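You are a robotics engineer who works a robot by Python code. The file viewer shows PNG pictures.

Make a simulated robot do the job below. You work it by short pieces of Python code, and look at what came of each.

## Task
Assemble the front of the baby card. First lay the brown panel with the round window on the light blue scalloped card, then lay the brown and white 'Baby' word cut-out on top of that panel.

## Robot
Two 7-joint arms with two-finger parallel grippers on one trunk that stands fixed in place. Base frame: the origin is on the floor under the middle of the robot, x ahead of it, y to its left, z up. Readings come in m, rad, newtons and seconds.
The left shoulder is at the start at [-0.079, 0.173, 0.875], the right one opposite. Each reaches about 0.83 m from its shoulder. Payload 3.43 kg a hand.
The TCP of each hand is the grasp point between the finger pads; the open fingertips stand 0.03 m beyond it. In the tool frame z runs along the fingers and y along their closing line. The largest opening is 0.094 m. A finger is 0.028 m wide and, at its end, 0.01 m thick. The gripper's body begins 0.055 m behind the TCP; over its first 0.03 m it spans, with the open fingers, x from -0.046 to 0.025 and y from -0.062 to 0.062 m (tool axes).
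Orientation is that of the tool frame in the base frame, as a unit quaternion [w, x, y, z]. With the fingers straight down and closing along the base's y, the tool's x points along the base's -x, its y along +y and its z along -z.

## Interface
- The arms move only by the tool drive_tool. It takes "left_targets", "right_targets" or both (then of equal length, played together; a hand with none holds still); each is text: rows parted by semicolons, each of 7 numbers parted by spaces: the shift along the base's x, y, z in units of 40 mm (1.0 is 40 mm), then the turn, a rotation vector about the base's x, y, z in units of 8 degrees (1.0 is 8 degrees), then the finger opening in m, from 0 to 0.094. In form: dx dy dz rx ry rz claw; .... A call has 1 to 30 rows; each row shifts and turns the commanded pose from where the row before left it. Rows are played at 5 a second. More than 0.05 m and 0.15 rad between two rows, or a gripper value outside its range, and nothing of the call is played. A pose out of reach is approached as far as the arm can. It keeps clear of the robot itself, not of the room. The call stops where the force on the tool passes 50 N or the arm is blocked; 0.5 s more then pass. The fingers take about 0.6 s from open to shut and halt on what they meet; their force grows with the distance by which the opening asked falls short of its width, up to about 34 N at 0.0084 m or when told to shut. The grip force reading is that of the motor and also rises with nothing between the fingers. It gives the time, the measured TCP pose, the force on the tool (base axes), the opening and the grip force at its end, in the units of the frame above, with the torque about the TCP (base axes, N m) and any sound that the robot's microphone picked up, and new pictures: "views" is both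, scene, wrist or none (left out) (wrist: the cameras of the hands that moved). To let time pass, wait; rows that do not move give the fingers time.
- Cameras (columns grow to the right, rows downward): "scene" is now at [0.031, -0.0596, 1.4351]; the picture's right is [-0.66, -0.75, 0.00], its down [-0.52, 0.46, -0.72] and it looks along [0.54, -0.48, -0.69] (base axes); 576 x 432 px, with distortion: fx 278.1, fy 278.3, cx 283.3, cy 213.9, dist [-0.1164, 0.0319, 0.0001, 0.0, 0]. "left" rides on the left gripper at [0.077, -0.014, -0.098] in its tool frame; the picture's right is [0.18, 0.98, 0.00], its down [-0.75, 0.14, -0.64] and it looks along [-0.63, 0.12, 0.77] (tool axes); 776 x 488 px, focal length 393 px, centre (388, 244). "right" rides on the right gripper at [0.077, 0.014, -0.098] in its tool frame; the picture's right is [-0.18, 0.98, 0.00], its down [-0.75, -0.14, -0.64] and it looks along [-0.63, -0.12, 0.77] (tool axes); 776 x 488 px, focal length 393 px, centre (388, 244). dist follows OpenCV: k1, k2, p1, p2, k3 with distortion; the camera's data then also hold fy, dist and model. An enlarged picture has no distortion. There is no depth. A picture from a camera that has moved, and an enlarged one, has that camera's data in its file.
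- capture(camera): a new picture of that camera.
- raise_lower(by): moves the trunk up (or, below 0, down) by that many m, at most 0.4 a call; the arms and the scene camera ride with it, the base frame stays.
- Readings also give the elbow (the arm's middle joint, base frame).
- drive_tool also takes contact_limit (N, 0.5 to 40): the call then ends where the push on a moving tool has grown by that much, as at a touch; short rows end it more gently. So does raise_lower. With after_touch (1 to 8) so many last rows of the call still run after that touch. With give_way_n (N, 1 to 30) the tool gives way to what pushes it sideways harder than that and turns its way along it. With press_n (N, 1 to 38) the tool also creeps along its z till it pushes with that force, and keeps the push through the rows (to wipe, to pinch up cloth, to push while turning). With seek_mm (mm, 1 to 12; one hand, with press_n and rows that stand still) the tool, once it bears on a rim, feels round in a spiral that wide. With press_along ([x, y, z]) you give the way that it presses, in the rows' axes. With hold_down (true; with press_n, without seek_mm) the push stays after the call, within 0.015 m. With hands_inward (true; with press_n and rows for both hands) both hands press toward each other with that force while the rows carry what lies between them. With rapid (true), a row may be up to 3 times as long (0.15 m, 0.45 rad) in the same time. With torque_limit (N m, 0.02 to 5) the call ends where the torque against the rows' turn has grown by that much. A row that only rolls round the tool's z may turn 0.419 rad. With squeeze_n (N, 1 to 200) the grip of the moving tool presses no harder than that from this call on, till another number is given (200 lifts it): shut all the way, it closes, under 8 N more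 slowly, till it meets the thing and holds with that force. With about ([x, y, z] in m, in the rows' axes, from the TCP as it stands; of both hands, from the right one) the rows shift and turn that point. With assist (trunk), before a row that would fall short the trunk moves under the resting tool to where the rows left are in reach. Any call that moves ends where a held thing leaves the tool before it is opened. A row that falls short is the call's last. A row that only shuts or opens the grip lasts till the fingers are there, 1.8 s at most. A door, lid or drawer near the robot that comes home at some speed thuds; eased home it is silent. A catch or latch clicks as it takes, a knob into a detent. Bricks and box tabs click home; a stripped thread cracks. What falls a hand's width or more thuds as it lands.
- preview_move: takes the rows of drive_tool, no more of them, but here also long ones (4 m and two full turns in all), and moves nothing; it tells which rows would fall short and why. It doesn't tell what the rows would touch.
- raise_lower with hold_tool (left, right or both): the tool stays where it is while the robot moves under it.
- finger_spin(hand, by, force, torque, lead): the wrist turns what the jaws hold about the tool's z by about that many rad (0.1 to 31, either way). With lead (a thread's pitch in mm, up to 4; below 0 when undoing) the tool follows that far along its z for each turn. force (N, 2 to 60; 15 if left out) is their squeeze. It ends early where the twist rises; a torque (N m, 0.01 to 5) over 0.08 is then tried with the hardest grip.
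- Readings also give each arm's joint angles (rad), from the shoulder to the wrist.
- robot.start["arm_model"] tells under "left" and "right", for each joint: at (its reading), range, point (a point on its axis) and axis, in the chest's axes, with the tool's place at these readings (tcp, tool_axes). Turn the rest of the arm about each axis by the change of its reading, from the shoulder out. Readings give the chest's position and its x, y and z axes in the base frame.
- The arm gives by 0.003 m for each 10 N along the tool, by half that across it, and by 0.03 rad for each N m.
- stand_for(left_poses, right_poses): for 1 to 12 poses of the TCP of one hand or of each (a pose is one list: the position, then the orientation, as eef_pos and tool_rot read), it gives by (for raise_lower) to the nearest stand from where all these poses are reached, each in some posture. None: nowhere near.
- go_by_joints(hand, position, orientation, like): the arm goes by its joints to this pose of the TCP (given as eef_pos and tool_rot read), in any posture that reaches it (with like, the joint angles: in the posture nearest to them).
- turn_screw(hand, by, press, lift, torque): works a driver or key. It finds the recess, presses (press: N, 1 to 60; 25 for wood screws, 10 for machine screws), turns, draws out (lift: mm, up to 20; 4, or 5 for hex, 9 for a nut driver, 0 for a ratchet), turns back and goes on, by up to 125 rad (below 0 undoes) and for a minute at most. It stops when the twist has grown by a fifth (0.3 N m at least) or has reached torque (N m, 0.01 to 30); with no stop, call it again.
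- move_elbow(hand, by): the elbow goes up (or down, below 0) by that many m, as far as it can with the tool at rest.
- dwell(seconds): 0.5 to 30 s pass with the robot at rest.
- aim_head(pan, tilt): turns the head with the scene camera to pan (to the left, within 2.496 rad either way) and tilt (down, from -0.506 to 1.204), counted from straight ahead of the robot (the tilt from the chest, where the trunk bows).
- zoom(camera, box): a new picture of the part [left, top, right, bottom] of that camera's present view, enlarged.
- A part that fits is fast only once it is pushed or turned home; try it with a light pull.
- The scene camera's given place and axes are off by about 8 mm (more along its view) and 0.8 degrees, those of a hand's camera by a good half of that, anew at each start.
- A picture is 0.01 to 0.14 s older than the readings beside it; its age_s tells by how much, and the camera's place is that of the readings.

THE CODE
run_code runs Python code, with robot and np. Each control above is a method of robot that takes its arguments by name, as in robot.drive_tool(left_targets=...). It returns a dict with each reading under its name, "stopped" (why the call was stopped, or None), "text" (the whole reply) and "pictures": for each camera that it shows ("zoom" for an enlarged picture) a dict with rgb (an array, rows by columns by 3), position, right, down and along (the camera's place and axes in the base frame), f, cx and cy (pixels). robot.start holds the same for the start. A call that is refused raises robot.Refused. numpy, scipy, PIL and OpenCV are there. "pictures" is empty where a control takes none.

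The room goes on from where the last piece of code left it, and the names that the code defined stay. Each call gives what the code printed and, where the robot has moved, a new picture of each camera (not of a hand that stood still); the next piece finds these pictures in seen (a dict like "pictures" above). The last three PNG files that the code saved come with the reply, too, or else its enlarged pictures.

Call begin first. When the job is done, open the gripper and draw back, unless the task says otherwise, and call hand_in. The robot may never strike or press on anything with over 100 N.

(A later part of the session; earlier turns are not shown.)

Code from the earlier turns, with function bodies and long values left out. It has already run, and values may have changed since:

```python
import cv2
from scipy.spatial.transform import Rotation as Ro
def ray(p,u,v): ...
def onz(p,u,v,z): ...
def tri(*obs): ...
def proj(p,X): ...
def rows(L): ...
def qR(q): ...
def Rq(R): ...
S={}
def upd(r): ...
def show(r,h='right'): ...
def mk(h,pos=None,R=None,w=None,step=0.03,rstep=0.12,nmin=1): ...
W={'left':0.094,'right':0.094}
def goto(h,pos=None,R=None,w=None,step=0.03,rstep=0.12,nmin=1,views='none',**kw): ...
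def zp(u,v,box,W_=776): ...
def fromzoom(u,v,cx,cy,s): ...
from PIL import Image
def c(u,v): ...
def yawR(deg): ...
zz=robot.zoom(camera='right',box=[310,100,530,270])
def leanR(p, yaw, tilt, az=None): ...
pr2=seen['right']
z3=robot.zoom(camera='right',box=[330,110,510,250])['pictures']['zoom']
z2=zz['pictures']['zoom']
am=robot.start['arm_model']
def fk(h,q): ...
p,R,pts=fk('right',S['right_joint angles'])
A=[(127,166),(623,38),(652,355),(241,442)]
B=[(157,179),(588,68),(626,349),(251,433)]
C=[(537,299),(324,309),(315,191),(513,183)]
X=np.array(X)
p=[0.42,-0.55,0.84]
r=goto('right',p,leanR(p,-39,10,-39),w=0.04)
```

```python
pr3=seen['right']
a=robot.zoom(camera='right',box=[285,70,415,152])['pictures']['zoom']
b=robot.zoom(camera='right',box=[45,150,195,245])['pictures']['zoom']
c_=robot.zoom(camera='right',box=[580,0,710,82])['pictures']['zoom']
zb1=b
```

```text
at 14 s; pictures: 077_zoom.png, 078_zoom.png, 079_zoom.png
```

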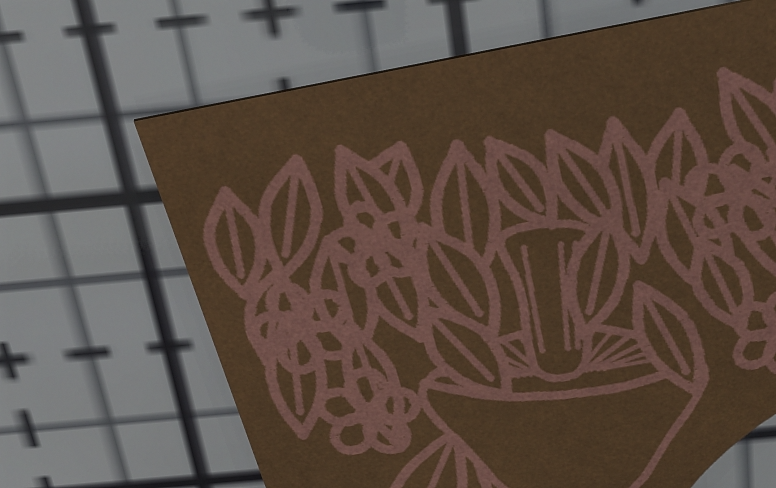

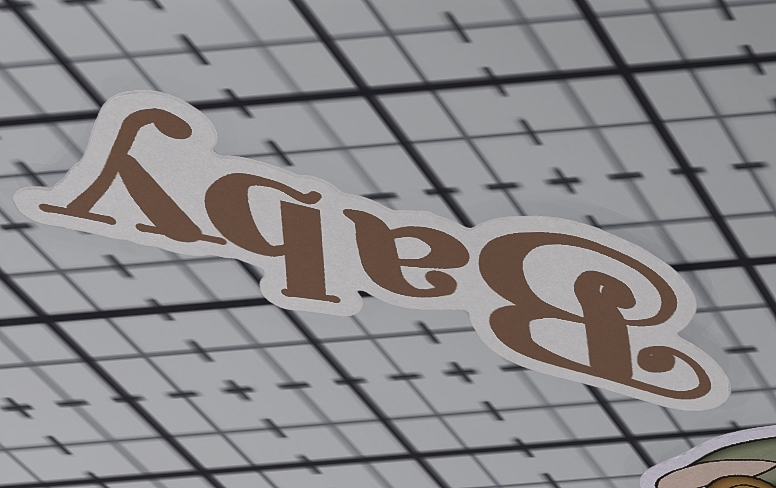

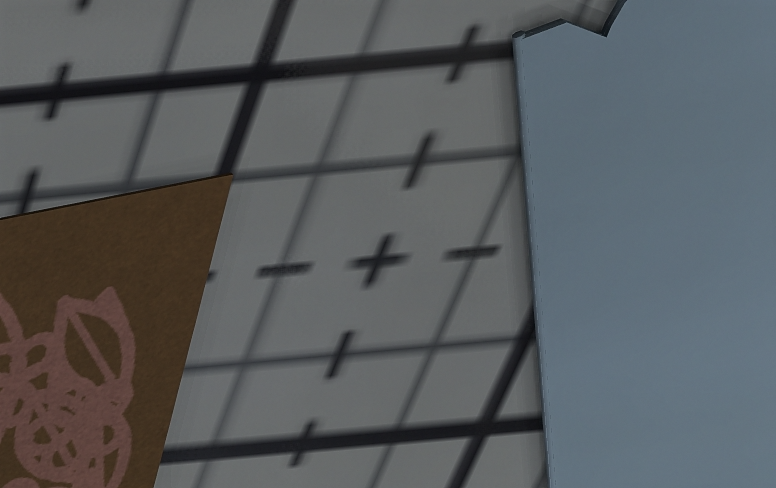

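```python
def ortho(p,z,c,size=0.2,res=0.00025,az=-44):
    n=np.array([np.cos(np.radians(az)),np.sin(np.radians(az)),0]); e=np.array([n[1],-n[0],0])
    N=int(size/res); u,v=np.meshgrid(np.arange(N),np.arange(N))
    X=np.array([c[0],c[1],z])+((u-N/2)*res)[...,None]*e-((v-N/2)*res)[...,None]*n
    d=X-p['position']; zz=d@p['along']; x=d@p['right']/zz; y=d@p['down']/zz
    if p.get('dist') is not None:
        k=p['dist']; r2=x*x+y*y; s=1+k[0]*r2+k[1]*r2*r2; x=x*s;y=y*s
    mx=(p['cx']+p['f']*x).astype(np.float32); my=(p['cy']+p.get('fy',p['f'])*y).astype(np.float32)
    im=cv2.remap(np.ascontiguousarray(p['rgb']),mx,my,cv2.INTER_CUBIC)
    return im,(lambda a,b: np.array([c[0],c[1],z])+(a-N/2)*res*e-(b-N/2)*res*n)
zp3=robot.zoom(camera='right',box=[290,20,640,250])['pictures']['zoom']
D=[(307,89),(617,30),(574,208),(361,239)]
for a,b,d in zip(A,B,D):
    print(tri((z2,*a),(z3,*b),(pr3,*d)))
im,f=ortho(z2,0.766,[0.466,-0.545]); Image.fromarray(im).save('o1.png')
im,f=ortho(zp3,0.766,[0.466,-0.545]); Image.fromarray(im).save('o2.png')
im,f=ortho(pr2,0.766,[0.466,-0.545],size=0.5,res=0.0005); Image.fromarray(im).save('o3.png')
```

```text
(array([ 0.3892, -0.5658,  0.7594]), [np.float64(0.0011283736003710172), np.float64(0.0007117608470994422), np.float64(0.001758717338111814)])
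(array([ 0.4668, -0.4648,  0.7674]), [np.float64(0.000666329268518164), np.float64(0.00020692681333332668), np.float64(0.0008730882319233067)])
(array([ 0.543 , -0.5267,  0.767 ]), [np.float64(0.0007487482376975062), np.float64(0.0005287865204161733), np.float64(0.001272393598272833)])
(array([ 0.4675, -0.6294,  0.7601]), [np.float64(0.0010522519797581224), np.float64(0.00022228699968005405), np.float64(0.0012506090700325789)])
at 14 s; pictures: o1.png, o2.png, o3.png
```

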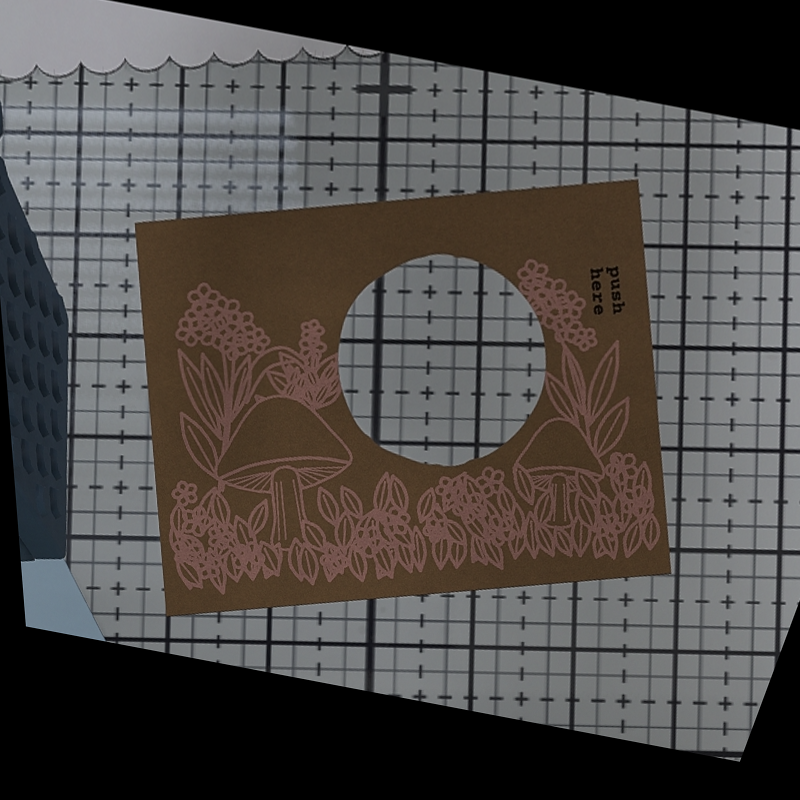

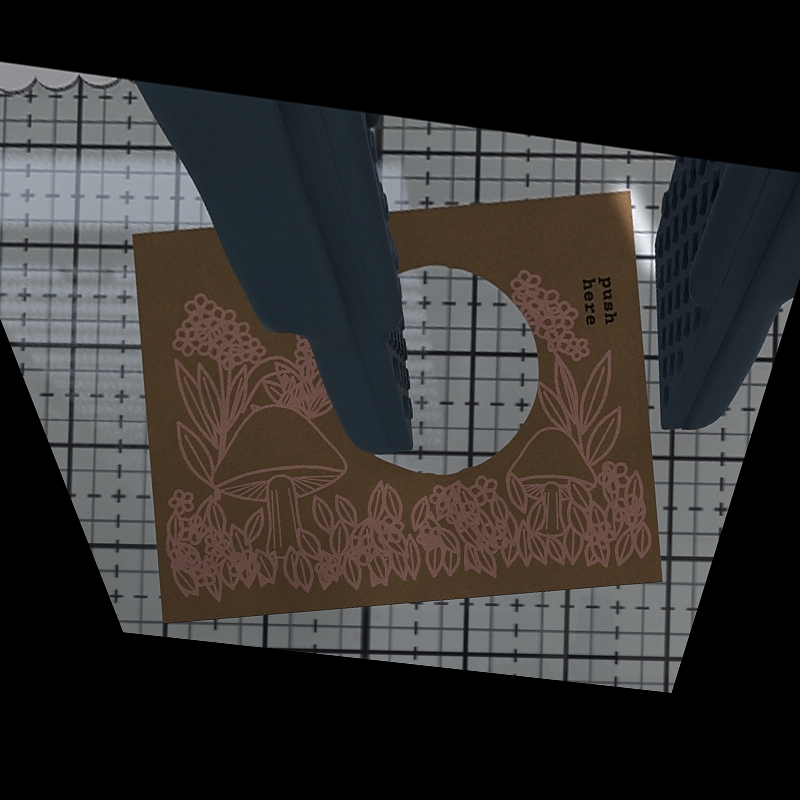

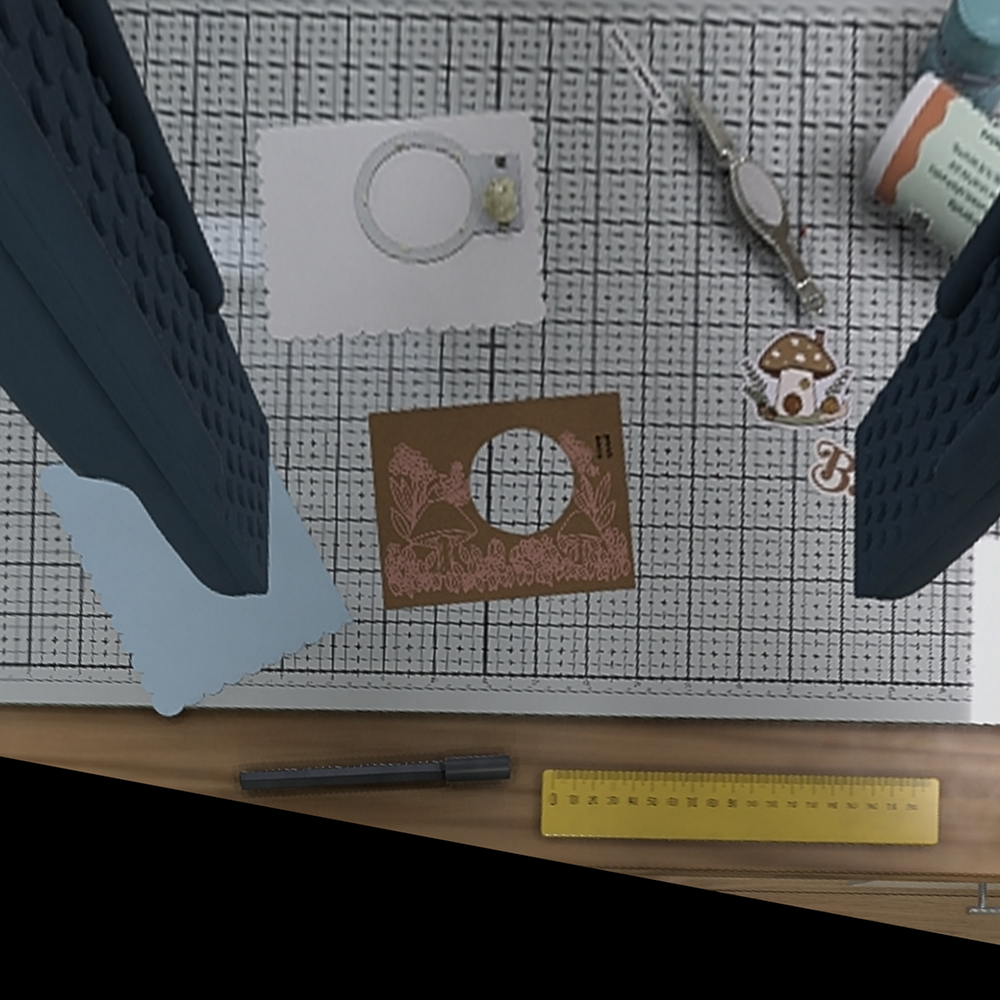

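```python
_,f2=ortho(zp3,0.766,[0.466,-0.545])
print('win',f2(435,370),'corners',[f2(*x) for x in [(133,235),(630,191),(662,581),(163,624)]])
r=goto('right',[0.42,-0.50,0.87],leanR(p,-39,10,-39),w=0.094)
r=upd(robot.raise_lower(by=0.04)); print(r['chest position'],r['chest axes'],r['trunk travel left (down, up)'])
p=[0.53,-0.41,0.90]
print(robot.preview_move(right_targets=rows(mk('right',p,leanR(p,-20,15,-20),0.094)))['text'])
r=goto('right',p,leanR(p,-20,15,-20)); print(r['text'])
```

```text
win [ 0.4653 -0.5565  0.766 ] corners [array([ 0.542 , -0.5256,  0.766 ]), array([ 0.4636, -0.6227,  0.766 ]), array([ 0.3879, -0.5607,  0.766 ]), array([ 0.4669, -0.4635,  0.766 ])]
stopped None t 14.8 pos [0.4199, -0.4998, 0.871] rot [0.081, 0.334, 0.939, -0.029] F [0.0, 1.0, 0.8] T [0.02, 0.01, 0.02] w 0.0938 g 0.0
[-0.0566, 0.0003, 1.0566] [[0.9968, 0.0, -0.0806], [0.0, 1.0, -0.0001], [0.0806, 0.0, 0.9968]] [-0.33, 0.005]
every row is in reach
stopped None t 17.8 pos [0.5299, -0.4083, 0.9011] rot [0.128, 0.174, 0.976, -0.021] F [-0.5, -0.5, 0.7] T [0.02, 0.0, 0.0] w 0.0938 g 0.0
time_s: 17.8
left_eef_pos: [0.3584, -0.0602, 1.1494]
left_tool_rot: [0.0, 0.0, 1.0, 0.001]
left_contact_force: [0.2, 0.0, 0.4]
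left_torque: [-0.01, 0.03, 0.0]
left_gripper_width: 0.0943
left_grasp_force: 0.0
left_joint angles: [-0.77, 0.522, -0.035, 1.278, -0.295, 1.524, 0.766]
left_elbow: [0.135, 0.137, 1.3339]
right_eef_pos: [0.5299, -0.4083, 0.9011]
right_tool_rot: [0.128, 0.174, 0.976, -0.021]
right_contact_force: [-0.5, -0.5, 0.7]
right_torque: [0.02, 0.0, 0.0]
right_gripper_width: 0.0938
right_grasp_force: 0.0
right_joint angles: [0.211, 0.724, -0.223, 1.199, -0.183, 0.773, 0.052]
right_elbow: [0.2225, -0.3036, 1.2211]
right joints allow a turn about the tool's z of: [3.491, -3.491]
trunk travel left (down, up): [-0.33, 0.005]
chest position: [-0.0568, 0.0004, 1.0583]
chest axes: [[0.9968, 0.0, -0.0805], [0.0, 1.0, 0.0], [0.0805, 0.0, 0.9968]]
head pan, tilt: [-0.726, 0.764]
at 18 s; pictures: scene, right, left
```

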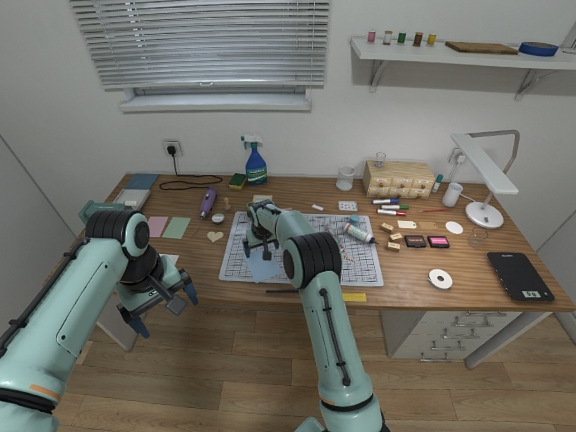

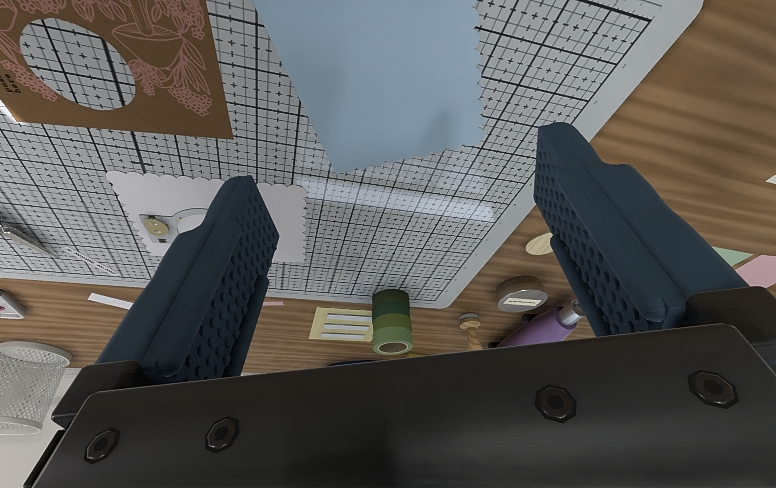

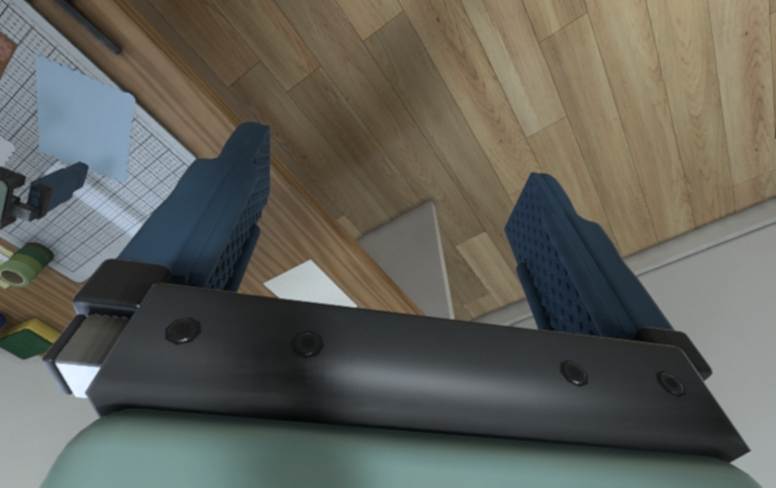

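```python
pr4=seen['right']
p=[0.50,-0.40,0.90]
r=goto('right',p,yawR(-20),views='wrist'); pr5=r['pictures']['right']
im,f5=ortho(pr5,0.766,[0.55,-0.415],az=-17); Image.fromarray(im).save('o1.png')
```

```text
stopped None t 18.9 pos [0.4997, -0.4027, 0.9005] rot [0.003, 0.172, 0.985, 0.001] F [0.5, -0.1, 0.1] T [0.0, 0.01, -0.02] w 0.0938 g 0.0
at 19 s; pictures: scene, right, o1.png
```

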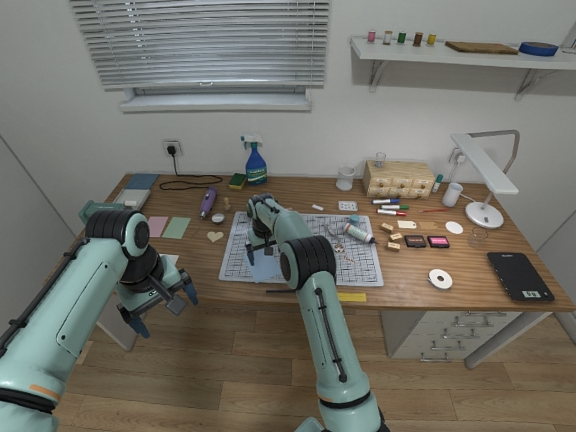

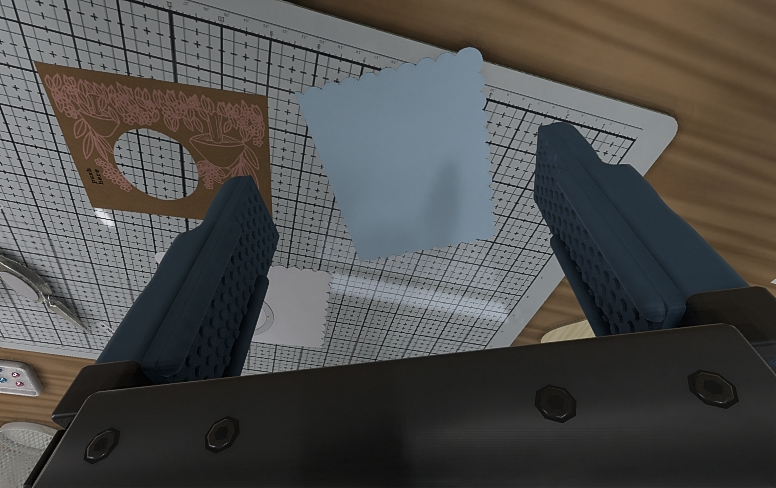

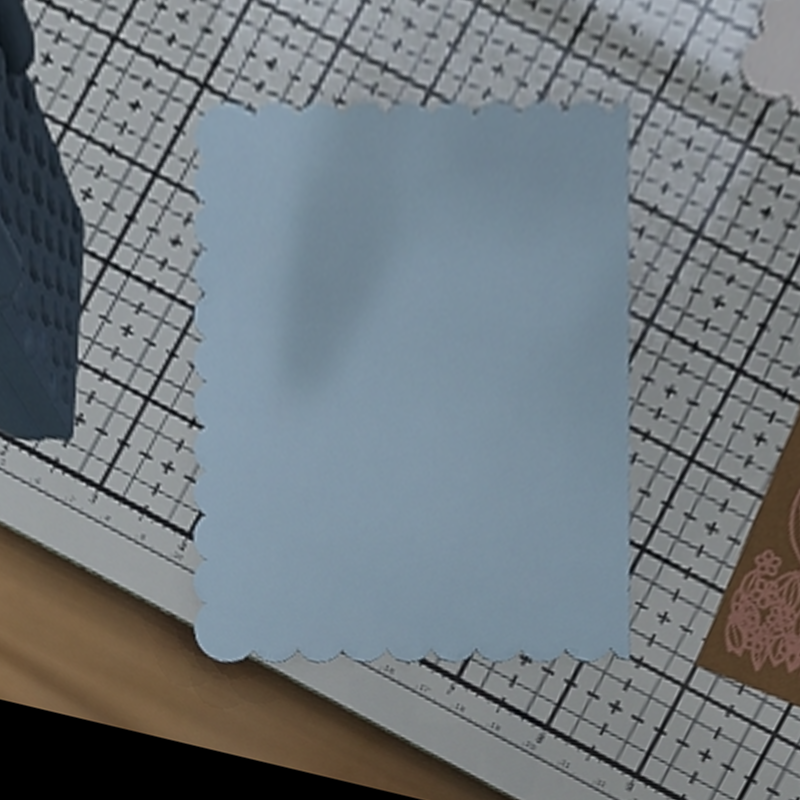

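```python
def uv(az): return np.array([np.cos(np.radians(az)),np.sin(np.radians(az)),0])
cardc=f5(411.5,380.5); print(cardc)
win=f2(435,370)
gp=win+0.03965*uv(141); print(gp)
pl=cardc+0.0103*uv(163)-0.031*uv(-107); print(pl)
for nm,p,ps in (('pick',gp,51),('place',pl,-17)):
    for z in (0.795,0.82,0.85):
        print(nm,z,robot.preview_move(right_targets=rows(mk('right',[p[0],p[1],z],yawR(ps),0.055)))['text'])
```

```text
[ 0.5538 -0.4192  0.766 ]
[ 0.4345 -0.5316  0.766 ]
[ 0.553  -0.3865  0.766 ]
pick 0.795 every row is in reach
pick 0.82 every row is in reach
pick 0.85 every row is in reach
place 0.795 every row is in reach
place 0.82 every row is in reach
place 0.85 every row is in reach
at 19 s; pictures: scene
```

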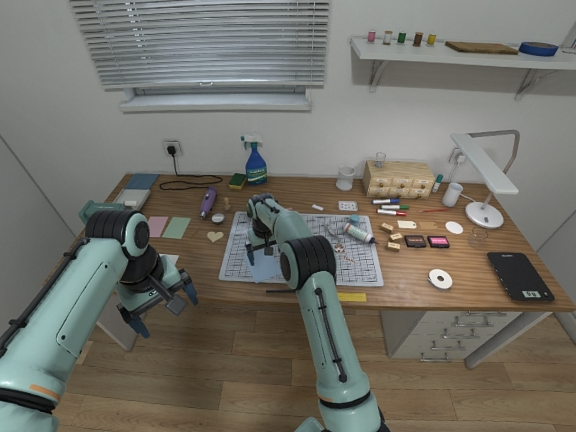

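```python
r=goto('right',[gp[0],gp[1],0.86],yawR(51),w=0.055)
r=goto('right',[gp[0],gp[1],0.815],yawR(51),w=0.055,step=0.015,views='wrist'); print(r['text'])
pr6=r['pictures']['right']
def tips(w=None,h='right'):
    R=qR(S[h+'_tool_rot']);p=np.array(S[h+'_eef_pos']); w=S[h+'_gripper_width'] if w is None else w
    return [[p+R.apply([x,s*(w/2+t),0.03]) for x,t in((-.014,0),(.014,0),(.014,.01),(-.014,.01))] for s in(-1,1)]
def orthot(p,z,c,size=0.2,res=0.00025,az=-44,name='o1.png'):
    im,f=ortho(p,z,c,size,res,az); im=im.copy(); N=im.shape[0]
    n=uv(az);e=uv(az-90)
    for T in tips():
        q=np.array([[N/2+(t[:2]-np.array(c[:2]))@e[:2]/res,N/2-(t[:2]-np.array(c[:2]))@n[:2]/res] for t in T])
        cv2.polylines(im,[np.round(q).astype(np.int32)],True,(255,0,0),1)
    Image.fromarray(im).save(name); return f
f=orthot(pr6,0.766,[0.466,-0.545],az=-39)
```

```text
stopped None t 21.6 pos [0.4362, -0.5313, 0.8592] rot [-0.002, -0.433, 0.902, 0.0] F [-0.6, -0.4, 0.4] T [0.04, -0.02, 0.02] w 0.0545 g 0.1
stopped None t 22.7 pos [0.435, -0.5316, 0.8144] rot [-0.001, -0.429, 0.903, -0.002] F [-0.2, -0.6, 0.9] T [-0.01, 0.03, -0.04] w 0.0545 g 0.0
time_s: 22.7
left_eef_pos: [0.3587, -0.0595, 1.1492]
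left_tool_rot: [0.0, 0.0, 1.0, 0.001]
left_contact_force: [0.2, 0.3, 0.5]
left_torque: [-0.01, 0.01, -0.04]
left_gripper_width: 0.0943
left_grasp_force: 0.0
left_joint angles: [-0.77, 0.522, -0.035, 1.278, -0.295, 1.524, 0.766]
left_elbow: [0.135, 0.137, 1.3339]
right_eef_pos: [0.435, -0.5316, 0.8144]
right_tool_rot: [-0.001, -0.429, 0.903, -0.002]
right_contact_force: [-0.2, -0.6, 0.9]
right_torque: [-0.01, 0.03, -0.04]
right_gripper_width: 0.0545
right_grasp_force: 0.0
right_joint angles: [0.644, 0.901, 0.038, 0.955, -0.312, 1.026, -1.396]
right_elbow: [0.2015, -0.3856, 1.1443]
right joints allow a turn about the tool's z of: [4.887, -1.745]
trunk travel left (down, up): [-0.33, 0.005]
chest position: [-0.0567, 0.0004, 1.0583]
chest axes: [[0.9967, 0.0, -0.0806], [0.0, 1.0, 0.0], [0.0806, 0.0, 0.9967]]
head pan, tilt: [-0.726, 0.764]
at 23 s; pictures: scene, right, o1.png
```

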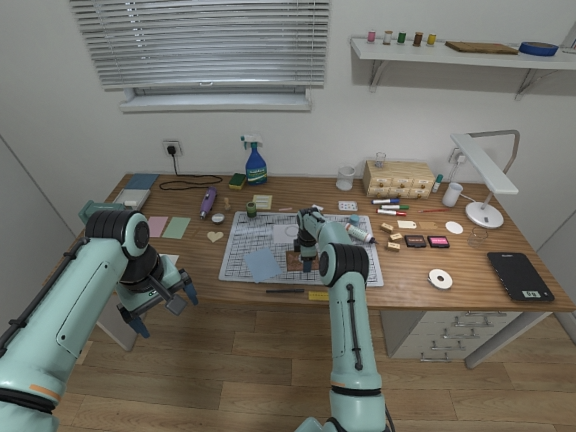

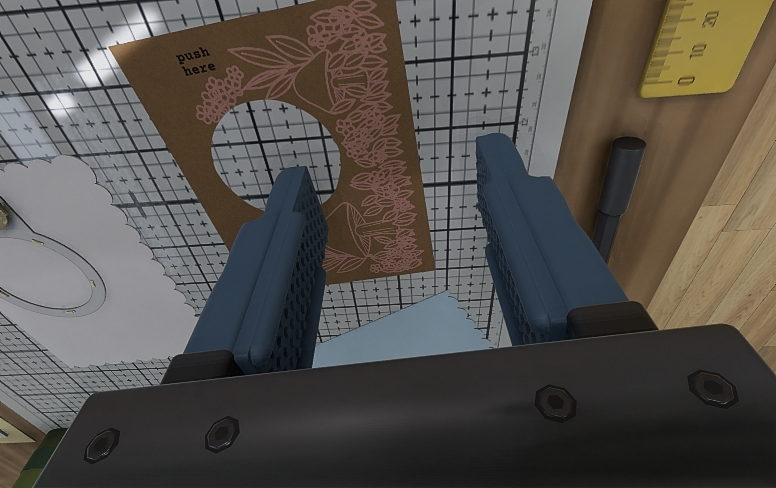

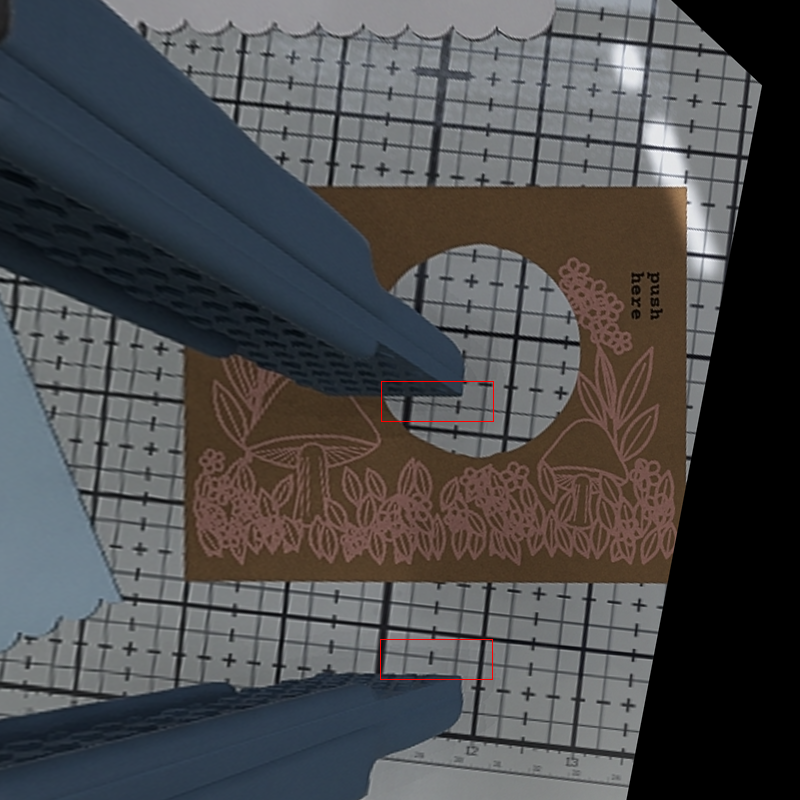

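```python
from scipy.optimize import least_squares
pr0=robot.start['pictures']['right']
obs={'BR':[(z2,127,166),(z3,157,179),(pr3,307,89),(pr5,35,61),(pr0,168.3,221.3)],
'BL':[(z2,623,38),(z3,588,68),(pr3,617,30),(pr5,267,96),(pr6,435,270),(pr0,303,270.3)],
'TL':[(z2,652,355),(z3,626,349),(pr3,574,208),(pr4,232,139),(pr0,273.7,326.3)],
'TR':[(z2,241,442),(z3,251,433),(pr3,361,239),(pr6,109,47)],
'cf':[(pr3,666,6),(pr5,296,92),(pr6,447,291),(pr0,322,274),(z3,642,37)]}
def cal(p,x=None):
    x=CAL if x is None else x
    M=np.array([p['right'],p['down'],p['along']]).T
    U,_,Vt=np.linalg.svd(M); M=U@Vt
    M2=M@Ro.from_rotvec(x[:3]).as_matrix()
    q=dict(p); q['position']=np.array(p['position'])+M@x[3:6]; q['right'],q['down'],q['along']=M2.T
    return q
names=list(obs)
def res(x):
    o=[]
    for i,n in enumerate(names):
        X=np.array([x[7+2*i],x[8+2*i],x[6]])
        for p,u,v in obs[n]:
            o+=list((proj(cal(p,x),X)-[u,v])*392.7/p['f'])
    o+=list(x[:3]/0.01)+list(x[3:6]/0.005)
    return np.array(o)
x0=np.r_[np.zeros(6),0.766,np.concatenate([onz(obs[n][0][0],*obs[n][0][1:],0.766)[:2] for n in names])]
s=least_squares(res,x0,x_scale=0.01); print(s.x); print(np.round(s.fun,1))
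print(np.sqrt(np.diag(np.linalg.inv(s.jac.T@s.jac)))[:9])
CAL=s.x[:6].copy()
for T in tips(): print([proj(cal(pr6),t).round(1) for t in T[:2]],[proj(pr6,t).round(1) for t in T[:2]])
f=orthot(cal(pr6),s.x[6],[0.466,-0.545],az=-39)
zt=robot.zoom(camera='right',box=[260,110,540,286])
Image.fromarray(zt['pictures']['zoom']['rgb']).save('o2.png')
```

```text
[ 0.0022  0.0096 -0.0019 -0.003   0.0018  0.0094  0.7599  0.3923 -0.5684
  0.4713 -0.4707  0.5483 -0.5321  0.4692 -0.63    0.4778 -0.4546]
[ 1.3 -0.6 -0.2 -0.  -0.3  0.6  0.  -0.2 -0.5 -0.6  0.4 -0.4 -0.8  0.5
 -0.7 -0.3 -0.2  0.1 -0.1  0.7  1.3  0.4  1.1 -0.4 -0.3  0.1 -0.8 -0.7
  0.5 -0.2 -1.   1.2  1.3 -0.5 -0.3 -0.1 -0.3 -0.2 -0.2 -0.2  0.1  0.6
 -0.6 -0.1  0.6  0.5  0.3 -0.7  0.5  0.   0.2  1.  -0.2 -0.6  0.4  1.9]
[0.0021 0.0019 0.0018 0.0006 0.0019 0.0016 0.0024 0.0004 0.0005]
[array([328.8, 223. ]), array([306.5, 158.1])] [array([328.5, 228. ]), array([307.1, 168.2])]
[array([471.1, 201.7]), array([467.3, 130.9])] [array([462. , 207.8]), array([456.8, 142.7])]
at 23 s; pictures: o1.png, o2.png
```

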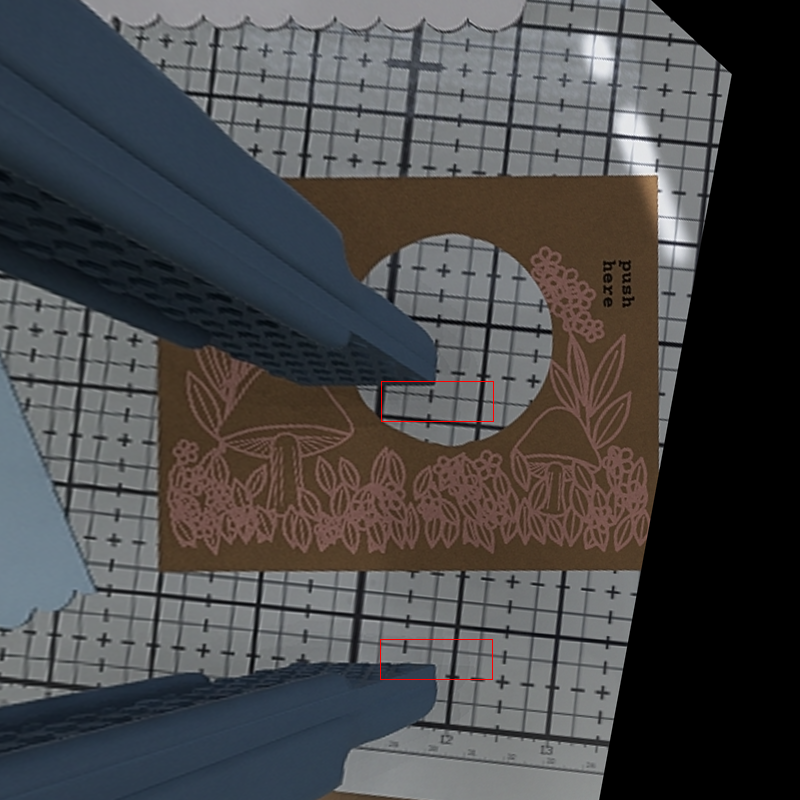

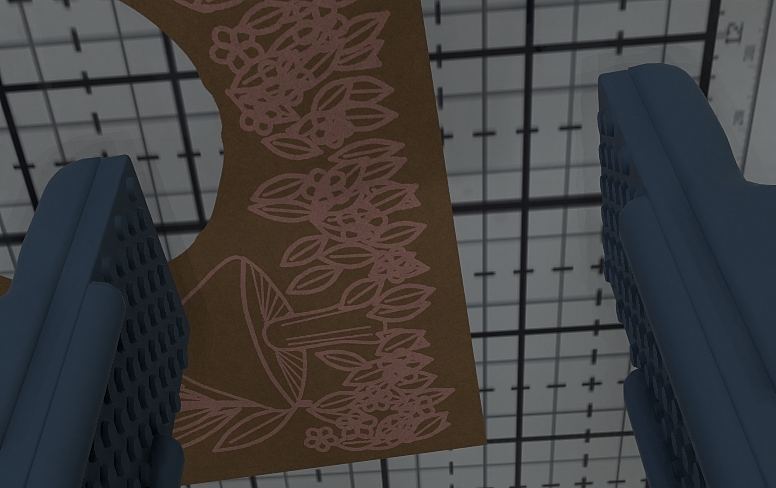

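```python
ZM=0.760
win=f(455,339); gp=win+0.03965*uv(141); print(win,gp)
r=goto('right',[gp[0],gp[1],0.802],yawR(51.2),w=0.055,step=0.005)
r=goto('right',[gp[0],gp[1],0.799],yawR(51.2),w=0.055,step=0.005,views='wrist')
f=orthot(cal(r['pictures']['right']),ZM,[0.466,-0.545],az=-39)
```

```text
[ 0.4692 -0.5653  0.7599] [ 0.4384 -0.5403  0.7599]
stopped None t 23.9 pos [0.4355, -0.5395, 0.8012] rot [-0.001, -0.433, 0.901, -0.002] F [-0.4, 1.4, 0.2] T [0.01, -0.04, 0.01] w 0.0545 g 0.0
stopped None t 24.7 pos [0.4384, -0.5416, 0.8014] rot [0.001, -0.433, 0.901, 0.004] F [0.6, 0.8, -0.2] T [0.02, -0.02, 0.01] w 0.0545 g 0.1
at 25 s; pictures: scene, right, o1.png
```

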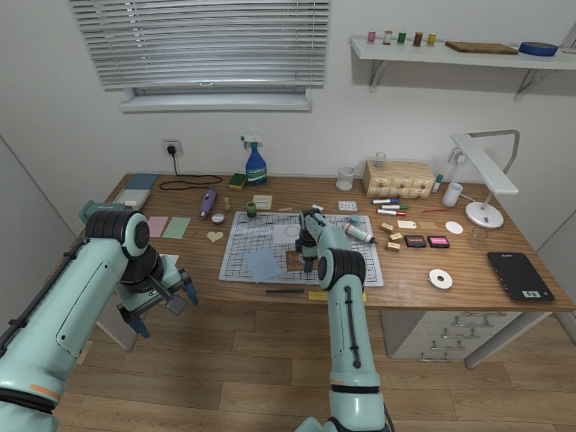

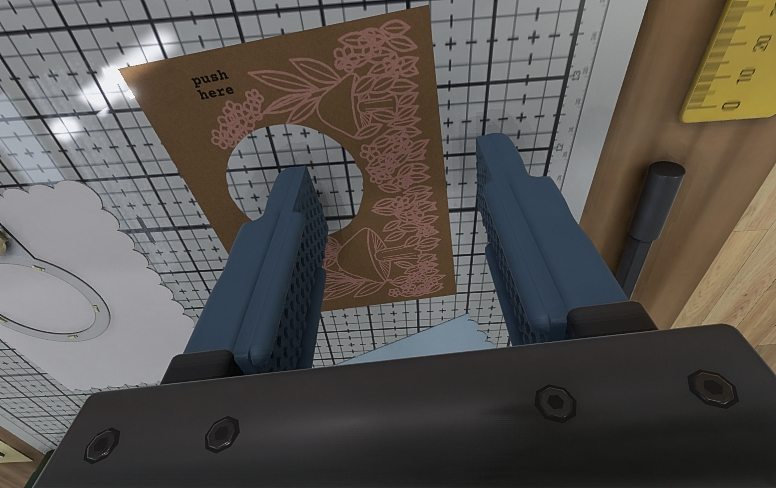

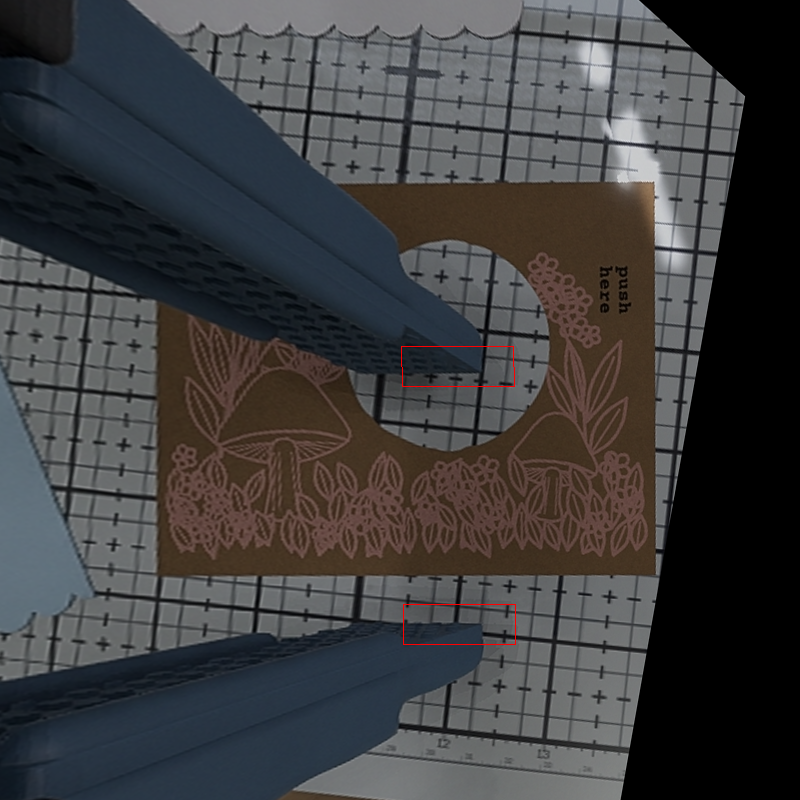

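```python
def rel(d=(0,0,0),rv=(0,0,0),w=None,n=1,h='right',hold=0,views='none',**kw):
    if w is None: w=W[h]
    W[h]=w
    L=[list(np.array(d,float)/n/0.04)+list(np.array(rv,float)/n/8)+[w]]*n+[[0]*6+[w]]*hold
    r=robot.drive_tool(**{h+'_targets':rows(L)},views=views,**kw); upd(r); show(r,h); return r
def tilt(h='right'):
    R=qR(S[h+'_tool_rot']); return 'xz %.4f yz %.4f'%(R.apply([1,0,0])[2],R.apply([0,1,0])[2])
r=rel(-0.001*uv(-129),hold=4); print(tilt())
r=rel((0,0,-0.016),n=16,contact_limit=3); print(tilt()); print(r['text'])
r=upd(robot.dwell(seconds=1)); show(r); print(tilt())
```

```text
stopped None t 25.8 pos [0.4393, -0.5408, 0.8] rot [0.001, -0.433, 0.901, 0.004] F [-0.5, -0.1, 0.6] T [0.03, 0.0, -0.02] w 0.0545 g 0.1
xz -0.0053 yz 0.0063
stopped stopped in row 16 (right hand): the force on the tool changed by as much as was asked; the commanded pose now lies on the row's line, as far along as the tool got t 29.9 pos [0.441, -0.5399, 0.7858] rot [0.002, -0.432, 0.902, 0.0] F [0.6, 0.1, 0.4] T [-0.05, 0.0, 0.0] w 0.0545 g 0.0
xz -0.0036 yz -0.0017
time_s: 29.9
left_eef_pos: [0.3586, -0.0594, 1.1492]
left_tool_rot: [0.0, 0.0, 1.0, 0.001]
left_contact_force: [-0.9, -0.3, 0.1]
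left_torque: [0.0, 0.01, 0.02]
left_gripper_width: 0.0943
left_grasp_force: 0.1
left_joint angles: [-0.77, 0.522, -0.035, 1.278, -0.295, 1.524, 0.766]
left_elbow: [0.135, 0.137, 1.3339]
right_eef_pos: [0.441, -0.5399, 0.7858]
right_tool_rot: [0.002, -0.432, 0.902, 0.0]
right_contact_force: [0.6, 0.1, 0.4]
right_torque: [-0.05, 0.0, 0.0]
right_gripper_width: 0.0545
right_grasp_force: 0.0
right_joint angles: [0.665, 1.011, 0.049, 0.815, -0.304, 1.056, -1.438]
right_elbow: [0.2081, -0.3874, 1.1065]
right joints allow a turn about the tool's z of: [4.887, -1.745]
trunk travel left (down, up): [-0.328, 0.007]
chest position: [-0.0568, 0.0004, 1.0582]
chest axes: [[0.9967, 0.0, -0.0807], [0.0, 1.0, 0.0], [0.0807, 0.0, 0.9967]]
head pan, tilt: [-0.726, 0.764]
stopped in row 16 (right hand): the force on the tool changed by as much as was asked; the commanded pose now lies on the row's line, as far along as the tool got
stopped None t 30.9 pos [0.4411, -0.5399, 0.7858] rot [0.003, -0.432, 0.902, 0.001] F [-0.1, -0.1, -1.2] T [0.01, -0.01, 0.0] w 0.0545 g 0.1
xz -0.0063 yz -0.0008
at 31 s; pictures: scene, right
```

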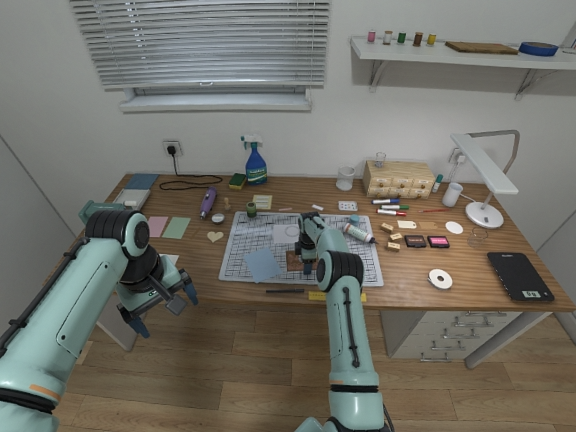

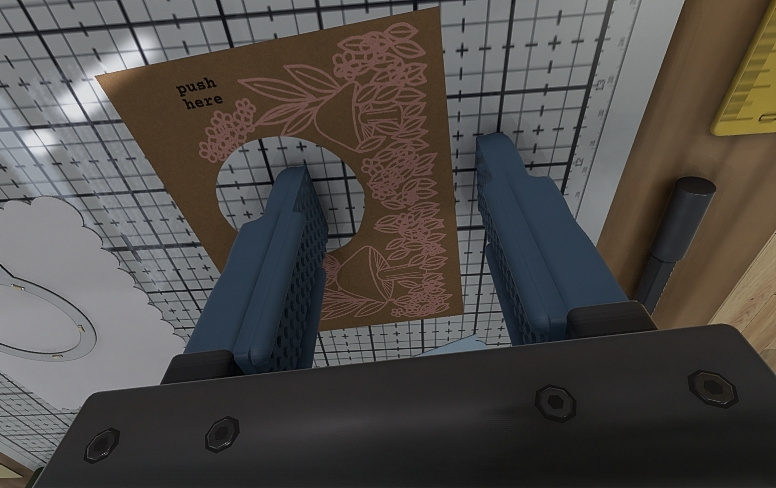

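```python
def toolFT(h='right'):
    R=qR(S[h+'_tool_rot']); return 'F',R.inv().apply(S[h+'_contact_force']).round(2),'T',R.inv().apply(S[h+'_torque']).round(3)
for i in range(4):
    r=rel((0,0,-0.0005),hold=5); print(tilt(),toolFT())
    if r['right_contact_force'][2]>4: break
zt=robot.zoom(camera='right',box=[260,110,540,286])
f=orthot(cal(robot.capture(camera='right')['pictures']['right']),ZM,[0.466,-0.545],az=-39)
Image.fromarray(zt['pictures']['zoom']['rgb']).save('o2.png')
```

```text
stopped None t 32.2 pos [0.4406, -0.5394, 0.7857] rot [0.002, -0.432, 0.902, 0.0] F [1.6, -0.5, 3.0] T [0.0, 0.02, -0.02] w 0.0544 g 0.1
xz -0.0036 yz -0.0017 ('F', array([-0.62, -1.57, -3.  ]), 'T', array([-0.016,  0.013,  0.02 ]))
stopped None t 33.5 pos [0.4406, -0.5394, 0.7857] rot [0.002, -0.432, 0.902, 0.0] F [0.8, -1.5, 2.8] T [0.01, -0.01, 0.04] w 0.0544 g 0.0
xz -0.0036 yz -0.0017 ('F', array([ 0.66, -1.57, -2.8 ]), 'T', array([ 0.001, -0.014, -0.04 ]))
stopped None t 34.8 pos [0.4406, -0.5394, 0.7857] rot [0.002, -0.432, 0.902, 0.0] F [0.4, -0.1, 4.3] T [-0.06, 0.07, 0.01] w 0.0544 g 0.0
xz -0.0036 yz -0.0017 ('F', array([-0.19, -0.38, -4.3 ]), 'T', array([-0.017,  0.091, -0.01 ]))
at 35 s; pictures: scene, o1.png, o2.png
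```

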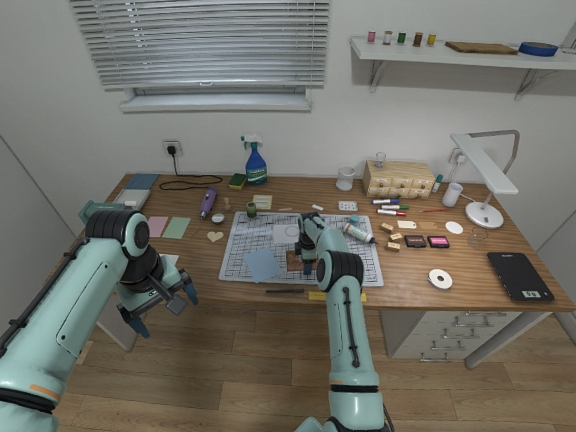

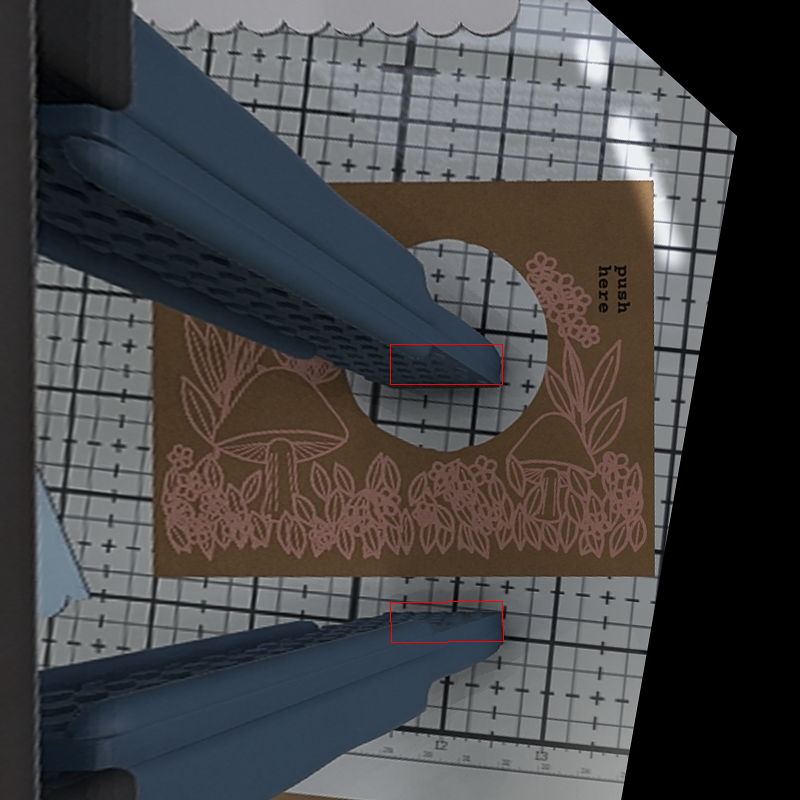

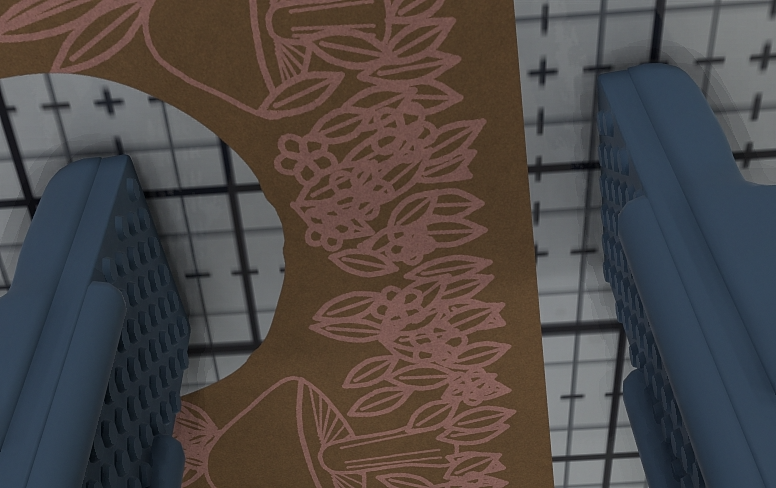

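```python
def close_to(w,n=6,hold=3,h='right',views='none',**kw):
    w0=W[h]; W[h]=w
    L=[[0]*6+[w0+(w-w0)*(i+1)/n] for i in range(n)]+[[0]*6+[w]]*hold
    r=robot.drive_tool(**{h+'_targets':rows(L)},views=views,**kw); upd(r); show(r,h); return r
r=close_to(0.039,n=5,squeeze_n=8); print(tilt(),toolFT())
zt=robot.zoom(camera='right',box=[260,110,540,286])
r=close_to(0.030,n=3,hold=5,squeeze_n=8); print(tilt(),toolFT()); print(r['text'])
zt=robot.zoom(camera='right',box=[260,110,540,286])
```

```text
stopped None t 37.4 pos [0.4408, -0.5407, 0.7852] rot [0.0, -0.433, 0.901, 0.001] F [0.9, 0.4, 4.4] T [0.03, 0.01, 0.02] w 0.0405 g 3.5
xz -0.0009 yz 0.0018 ('F', array([-0.88, -0.44, -4.4 ]), 'T', array([-0.027, -0.017, -0.02 ]))
stopped None t 39.6 pos [0.4405, -0.5404, 0.7852] rot [0.0, -0.433, 0.901, 0.001] F [0.2, -0.4, 4.5] T [0.01, -0.01, 0.0] w 0.0309 g 2.7
xz -0.0009 yz 0.0018 ('F', array([ 0.18, -0.4 , -4.5 ]), 'T', array([ 0.002, -0.014, -0.   ]))
time_s: 39.6
left_eef_pos: [0.3584, -0.0591, 1.1493]
left_tool_rot: [0.0, 0.0, 1.0, 0.001]
left_contact_force: [-0.3, 0.2, -0.1]
left_mean force: [-0.25, -0.15, 0.09]
left_torque: [-0.01, 0.0, 0.01]
left_gripper_width: 0.0943
left_grasp_force: 0.0
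left_joint angles: [-0.77, 0.522, -0.035, 1.278, -0.295, 1.524, 0.766]
left_elbow: [0.1368, 0.1384, 1.3338]
right_eef_pos: [0.4405, -0.5404, 0.7852]
right_tool_rot: [0.0, -0.433, 0.901, 0.001]
right_contact_force: [0.2, -0.4, 4.5]
right_mean force: [0.5, -0.29, 5.13]
right_torque: [0.01, -0.01, 0.0]
right_gripper_width: 0.0309
right_grasp_force: 2.7
right_joint angles: [0.663, 1.005, 0.045, 0.829, -0.307, 1.047, -1.435]
right_elbow: [0.2084, -0.3917, 1.1121]
right joints allow a turn about the tool's z of: [4.887, -1.745]
trunk travel left (down, up): [-0.328, 0.007]
chest position: [-0.0569, 0.0007, 1.0583]
chest axes: [[0.9968, 0.0, -0.0804], [0.0, 1.0, -0.0003], [0.0804, 0.0003, 0.9968]]
head pan, tilt: [-0.726, 0.764]
at 40 s; pictures: scene, right, 113_zoom.png, 115_zoom.png
```

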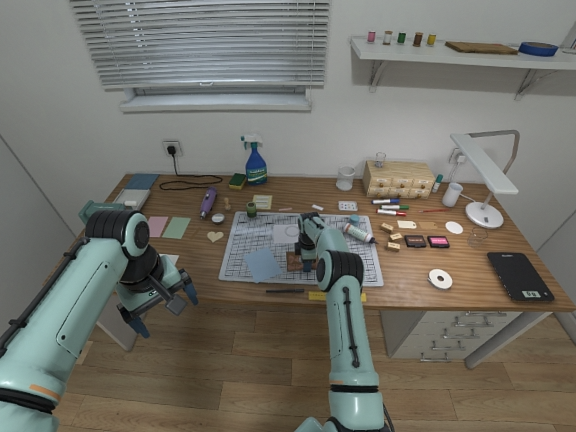

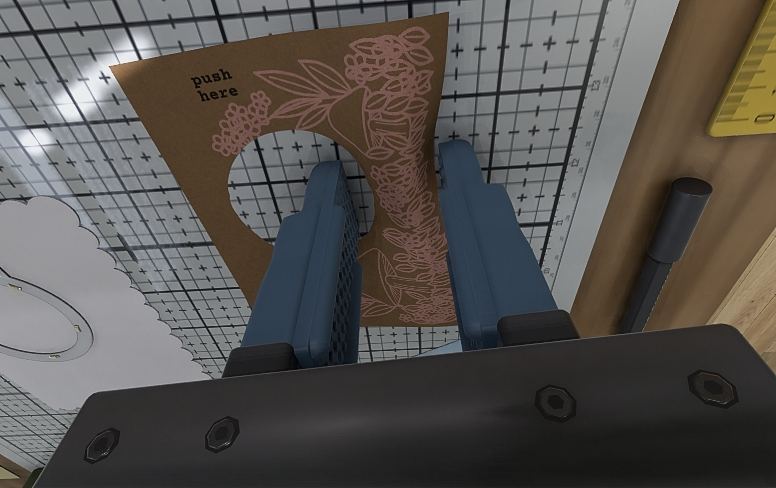

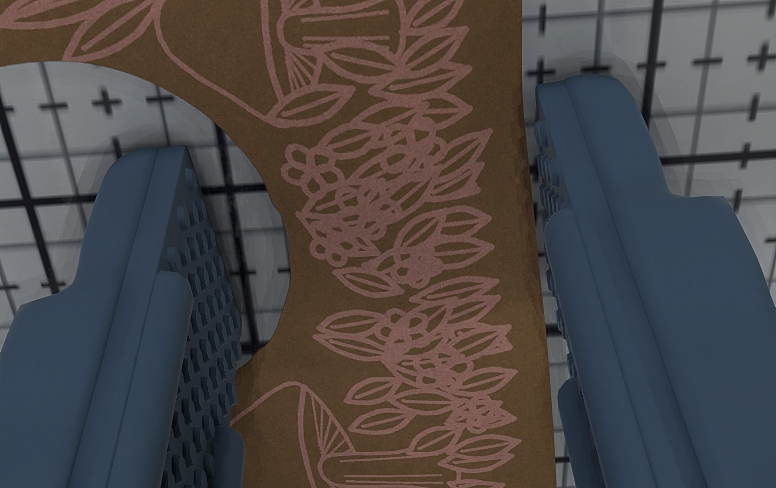

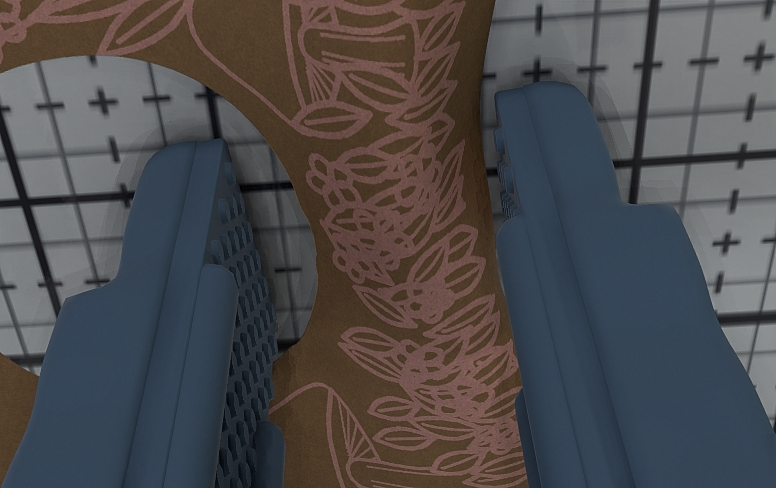

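```python
z=robot.zoom(camera='scene',box=[265,228,355,296])
z=robot.zoom(camera='left',box=[0,10,150,104])
z=robot.zoom(camera='right',box=[300,200,500,340])
```

```text
at 40 s; pictures: 117_zoom.png, 118_zoom.png, 119_zoom.png
```

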